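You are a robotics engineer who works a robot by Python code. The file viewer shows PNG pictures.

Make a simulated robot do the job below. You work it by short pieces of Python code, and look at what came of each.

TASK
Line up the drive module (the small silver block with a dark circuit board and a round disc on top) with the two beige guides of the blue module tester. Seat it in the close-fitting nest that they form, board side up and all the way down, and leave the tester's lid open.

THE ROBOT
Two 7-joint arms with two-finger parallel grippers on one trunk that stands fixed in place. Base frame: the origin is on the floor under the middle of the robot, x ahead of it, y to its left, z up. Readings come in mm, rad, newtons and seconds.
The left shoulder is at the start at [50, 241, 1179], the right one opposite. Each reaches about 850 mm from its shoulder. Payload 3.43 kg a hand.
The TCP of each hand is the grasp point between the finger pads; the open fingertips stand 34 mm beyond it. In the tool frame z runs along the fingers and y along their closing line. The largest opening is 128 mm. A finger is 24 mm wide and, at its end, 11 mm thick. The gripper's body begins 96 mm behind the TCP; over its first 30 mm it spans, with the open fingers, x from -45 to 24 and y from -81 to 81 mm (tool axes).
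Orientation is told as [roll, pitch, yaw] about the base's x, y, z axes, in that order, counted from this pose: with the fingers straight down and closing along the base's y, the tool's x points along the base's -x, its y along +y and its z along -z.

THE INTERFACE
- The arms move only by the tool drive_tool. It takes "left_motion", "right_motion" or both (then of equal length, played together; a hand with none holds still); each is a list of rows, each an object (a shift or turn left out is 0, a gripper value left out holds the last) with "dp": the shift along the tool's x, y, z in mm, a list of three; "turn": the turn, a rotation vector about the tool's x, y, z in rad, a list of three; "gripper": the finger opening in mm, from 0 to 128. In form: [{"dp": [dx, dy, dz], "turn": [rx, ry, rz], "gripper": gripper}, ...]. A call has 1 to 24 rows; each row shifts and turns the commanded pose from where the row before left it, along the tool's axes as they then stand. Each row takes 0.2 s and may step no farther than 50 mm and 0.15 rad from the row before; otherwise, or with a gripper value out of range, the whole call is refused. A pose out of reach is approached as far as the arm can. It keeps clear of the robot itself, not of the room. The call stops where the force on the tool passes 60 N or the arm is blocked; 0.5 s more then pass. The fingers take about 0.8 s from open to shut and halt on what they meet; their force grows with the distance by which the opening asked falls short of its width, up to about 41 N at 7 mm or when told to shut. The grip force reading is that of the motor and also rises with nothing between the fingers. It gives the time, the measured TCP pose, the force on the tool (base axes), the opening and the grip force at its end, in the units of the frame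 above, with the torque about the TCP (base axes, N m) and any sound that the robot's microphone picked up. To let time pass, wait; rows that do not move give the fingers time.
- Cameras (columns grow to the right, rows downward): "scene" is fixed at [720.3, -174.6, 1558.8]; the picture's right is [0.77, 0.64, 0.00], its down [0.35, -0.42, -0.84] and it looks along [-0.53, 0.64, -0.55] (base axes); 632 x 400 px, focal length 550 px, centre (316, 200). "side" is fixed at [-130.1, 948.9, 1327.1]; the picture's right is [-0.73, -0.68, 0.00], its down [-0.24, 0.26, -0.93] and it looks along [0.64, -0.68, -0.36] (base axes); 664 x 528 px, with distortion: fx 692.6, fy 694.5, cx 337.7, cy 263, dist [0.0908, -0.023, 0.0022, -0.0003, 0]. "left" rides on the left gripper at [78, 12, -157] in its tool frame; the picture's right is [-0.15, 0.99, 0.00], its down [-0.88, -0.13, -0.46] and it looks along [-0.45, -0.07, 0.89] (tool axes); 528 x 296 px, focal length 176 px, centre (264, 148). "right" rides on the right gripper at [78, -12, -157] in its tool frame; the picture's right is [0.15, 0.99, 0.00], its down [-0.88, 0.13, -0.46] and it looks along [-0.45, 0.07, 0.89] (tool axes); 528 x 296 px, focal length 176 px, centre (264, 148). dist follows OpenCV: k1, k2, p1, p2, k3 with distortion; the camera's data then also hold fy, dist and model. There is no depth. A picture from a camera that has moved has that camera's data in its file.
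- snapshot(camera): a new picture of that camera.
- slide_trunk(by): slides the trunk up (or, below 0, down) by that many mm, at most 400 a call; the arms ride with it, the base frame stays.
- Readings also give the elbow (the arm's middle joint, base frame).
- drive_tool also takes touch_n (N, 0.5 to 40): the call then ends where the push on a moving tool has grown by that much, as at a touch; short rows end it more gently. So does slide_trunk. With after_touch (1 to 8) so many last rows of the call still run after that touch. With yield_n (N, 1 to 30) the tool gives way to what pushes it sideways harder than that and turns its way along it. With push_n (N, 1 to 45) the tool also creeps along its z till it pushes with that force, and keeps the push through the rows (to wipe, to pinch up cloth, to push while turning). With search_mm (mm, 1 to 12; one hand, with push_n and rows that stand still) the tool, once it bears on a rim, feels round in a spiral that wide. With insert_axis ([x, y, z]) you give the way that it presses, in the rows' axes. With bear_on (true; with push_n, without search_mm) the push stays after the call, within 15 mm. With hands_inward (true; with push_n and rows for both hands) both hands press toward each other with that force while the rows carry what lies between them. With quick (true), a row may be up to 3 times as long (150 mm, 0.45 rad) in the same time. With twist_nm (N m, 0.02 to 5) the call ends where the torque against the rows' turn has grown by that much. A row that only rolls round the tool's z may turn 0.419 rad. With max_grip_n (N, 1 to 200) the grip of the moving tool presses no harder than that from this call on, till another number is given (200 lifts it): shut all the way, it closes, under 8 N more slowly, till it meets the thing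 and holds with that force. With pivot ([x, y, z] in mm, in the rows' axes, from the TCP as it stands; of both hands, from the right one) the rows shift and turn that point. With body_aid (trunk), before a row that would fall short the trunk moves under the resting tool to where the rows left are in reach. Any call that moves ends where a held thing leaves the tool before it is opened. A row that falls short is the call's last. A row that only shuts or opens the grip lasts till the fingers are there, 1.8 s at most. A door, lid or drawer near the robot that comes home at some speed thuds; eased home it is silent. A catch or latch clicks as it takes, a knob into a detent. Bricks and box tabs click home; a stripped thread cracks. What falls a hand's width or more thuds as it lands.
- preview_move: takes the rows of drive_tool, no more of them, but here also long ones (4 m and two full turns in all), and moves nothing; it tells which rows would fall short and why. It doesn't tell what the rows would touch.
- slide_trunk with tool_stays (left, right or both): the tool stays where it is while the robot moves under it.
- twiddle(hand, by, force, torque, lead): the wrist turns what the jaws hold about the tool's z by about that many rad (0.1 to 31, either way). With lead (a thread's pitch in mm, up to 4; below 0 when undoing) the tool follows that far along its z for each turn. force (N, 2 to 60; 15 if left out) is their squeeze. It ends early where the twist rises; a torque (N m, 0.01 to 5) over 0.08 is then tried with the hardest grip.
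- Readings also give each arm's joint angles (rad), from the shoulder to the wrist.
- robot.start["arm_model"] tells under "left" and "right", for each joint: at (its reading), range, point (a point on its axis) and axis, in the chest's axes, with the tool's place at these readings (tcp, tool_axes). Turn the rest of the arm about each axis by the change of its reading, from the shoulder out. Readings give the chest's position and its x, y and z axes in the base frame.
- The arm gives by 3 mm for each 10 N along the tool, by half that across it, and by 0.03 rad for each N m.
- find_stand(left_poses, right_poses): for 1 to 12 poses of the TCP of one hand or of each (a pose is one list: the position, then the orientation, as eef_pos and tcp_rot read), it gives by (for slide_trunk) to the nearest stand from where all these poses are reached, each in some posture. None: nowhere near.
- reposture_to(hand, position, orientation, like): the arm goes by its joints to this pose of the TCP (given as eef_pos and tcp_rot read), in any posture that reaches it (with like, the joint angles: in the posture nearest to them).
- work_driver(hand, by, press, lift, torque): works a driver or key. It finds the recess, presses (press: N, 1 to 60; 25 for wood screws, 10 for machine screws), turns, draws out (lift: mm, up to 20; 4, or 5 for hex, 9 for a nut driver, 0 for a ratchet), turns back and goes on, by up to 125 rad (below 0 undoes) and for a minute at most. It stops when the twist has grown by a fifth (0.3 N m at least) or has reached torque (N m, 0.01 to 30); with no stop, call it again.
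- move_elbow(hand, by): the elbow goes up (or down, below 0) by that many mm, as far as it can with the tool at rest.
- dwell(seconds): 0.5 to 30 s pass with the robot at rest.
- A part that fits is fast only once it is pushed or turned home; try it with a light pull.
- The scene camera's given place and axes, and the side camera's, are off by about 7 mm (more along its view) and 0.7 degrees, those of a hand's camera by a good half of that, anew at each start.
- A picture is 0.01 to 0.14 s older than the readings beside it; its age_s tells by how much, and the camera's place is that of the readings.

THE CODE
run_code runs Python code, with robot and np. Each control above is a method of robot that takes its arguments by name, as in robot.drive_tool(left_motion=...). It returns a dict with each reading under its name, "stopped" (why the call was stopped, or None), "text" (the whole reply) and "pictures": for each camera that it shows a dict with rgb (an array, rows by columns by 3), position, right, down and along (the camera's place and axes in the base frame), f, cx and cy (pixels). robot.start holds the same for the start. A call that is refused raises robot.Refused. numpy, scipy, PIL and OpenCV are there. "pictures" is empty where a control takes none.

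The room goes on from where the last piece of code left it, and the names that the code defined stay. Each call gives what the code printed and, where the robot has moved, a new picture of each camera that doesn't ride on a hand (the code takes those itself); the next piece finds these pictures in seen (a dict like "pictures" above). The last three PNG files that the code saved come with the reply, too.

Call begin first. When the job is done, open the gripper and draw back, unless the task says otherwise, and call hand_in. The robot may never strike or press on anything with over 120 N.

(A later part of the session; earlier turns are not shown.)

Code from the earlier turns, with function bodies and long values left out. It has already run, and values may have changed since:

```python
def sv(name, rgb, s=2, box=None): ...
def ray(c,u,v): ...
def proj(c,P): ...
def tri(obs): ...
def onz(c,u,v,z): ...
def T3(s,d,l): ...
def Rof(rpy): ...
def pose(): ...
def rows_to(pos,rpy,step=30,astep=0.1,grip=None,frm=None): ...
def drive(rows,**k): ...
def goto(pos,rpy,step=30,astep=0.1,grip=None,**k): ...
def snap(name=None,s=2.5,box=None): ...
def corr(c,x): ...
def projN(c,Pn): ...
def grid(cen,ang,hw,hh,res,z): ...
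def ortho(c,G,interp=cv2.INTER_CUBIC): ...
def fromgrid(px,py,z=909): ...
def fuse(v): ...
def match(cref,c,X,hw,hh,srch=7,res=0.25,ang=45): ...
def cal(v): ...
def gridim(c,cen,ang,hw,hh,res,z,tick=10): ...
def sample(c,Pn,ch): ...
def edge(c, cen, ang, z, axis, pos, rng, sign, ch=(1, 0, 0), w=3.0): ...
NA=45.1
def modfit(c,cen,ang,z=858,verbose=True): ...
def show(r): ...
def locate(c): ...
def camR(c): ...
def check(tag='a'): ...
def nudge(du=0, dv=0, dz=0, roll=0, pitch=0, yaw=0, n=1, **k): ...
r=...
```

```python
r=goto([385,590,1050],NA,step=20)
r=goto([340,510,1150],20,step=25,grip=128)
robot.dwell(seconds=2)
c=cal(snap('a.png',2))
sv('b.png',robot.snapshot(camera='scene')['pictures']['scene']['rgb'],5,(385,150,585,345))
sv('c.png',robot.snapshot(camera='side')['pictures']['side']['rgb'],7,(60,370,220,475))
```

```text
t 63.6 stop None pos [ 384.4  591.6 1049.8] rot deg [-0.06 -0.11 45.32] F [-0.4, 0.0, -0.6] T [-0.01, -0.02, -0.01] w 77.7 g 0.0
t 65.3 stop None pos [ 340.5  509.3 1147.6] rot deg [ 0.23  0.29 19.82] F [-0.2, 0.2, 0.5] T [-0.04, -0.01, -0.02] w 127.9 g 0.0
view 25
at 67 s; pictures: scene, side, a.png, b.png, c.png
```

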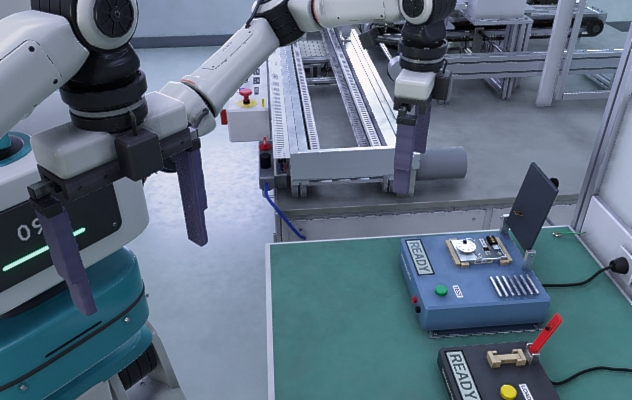

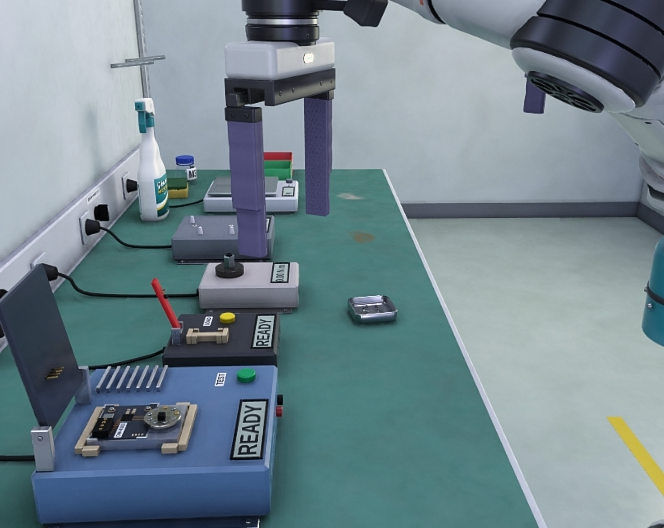

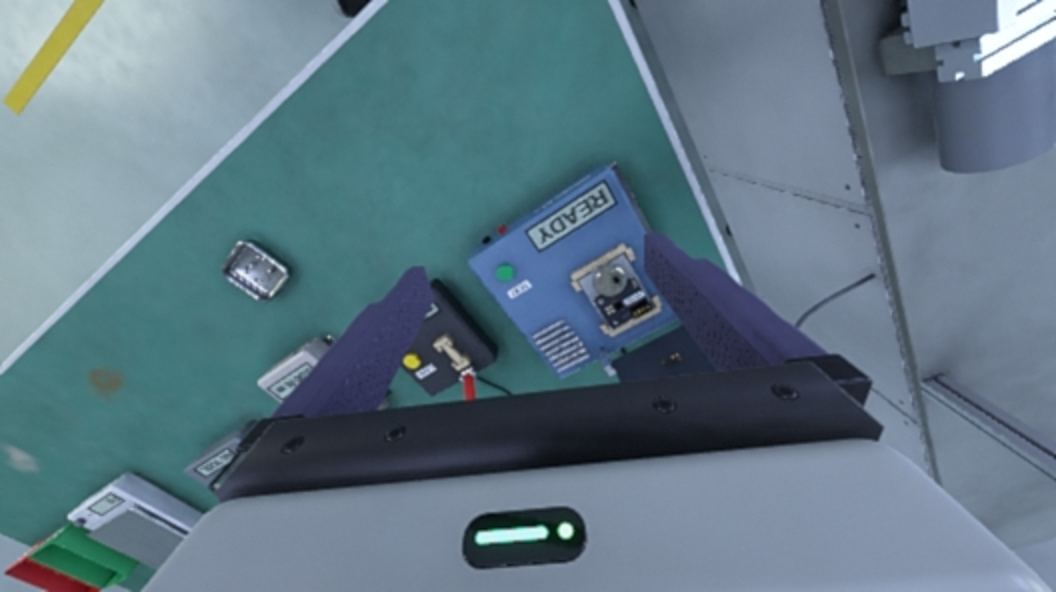

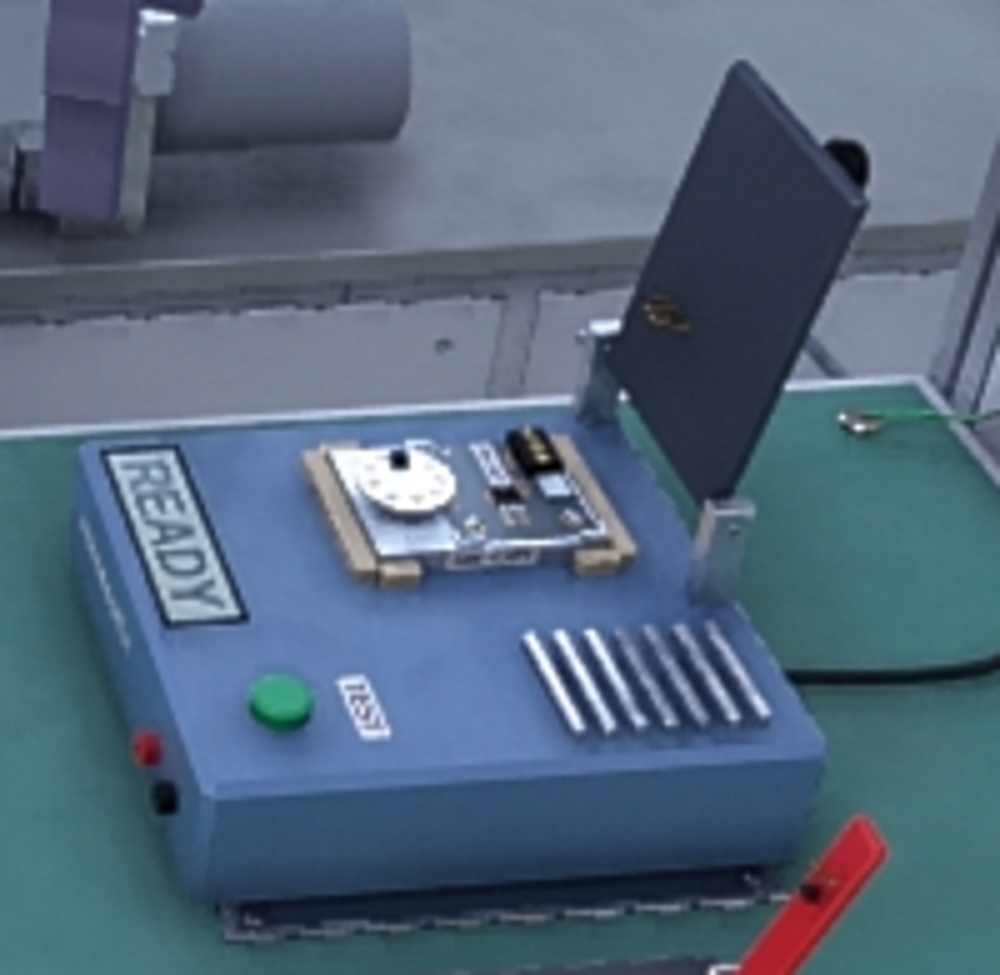

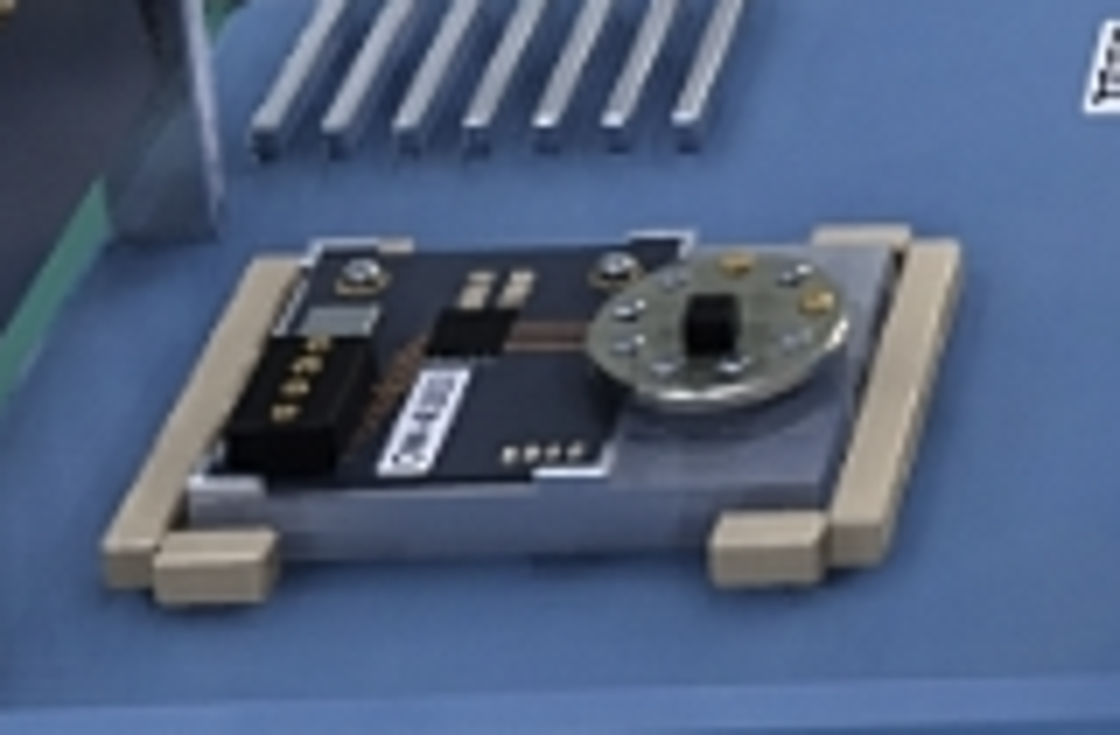

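Request:
hand_in()

```text
Handed in.
```

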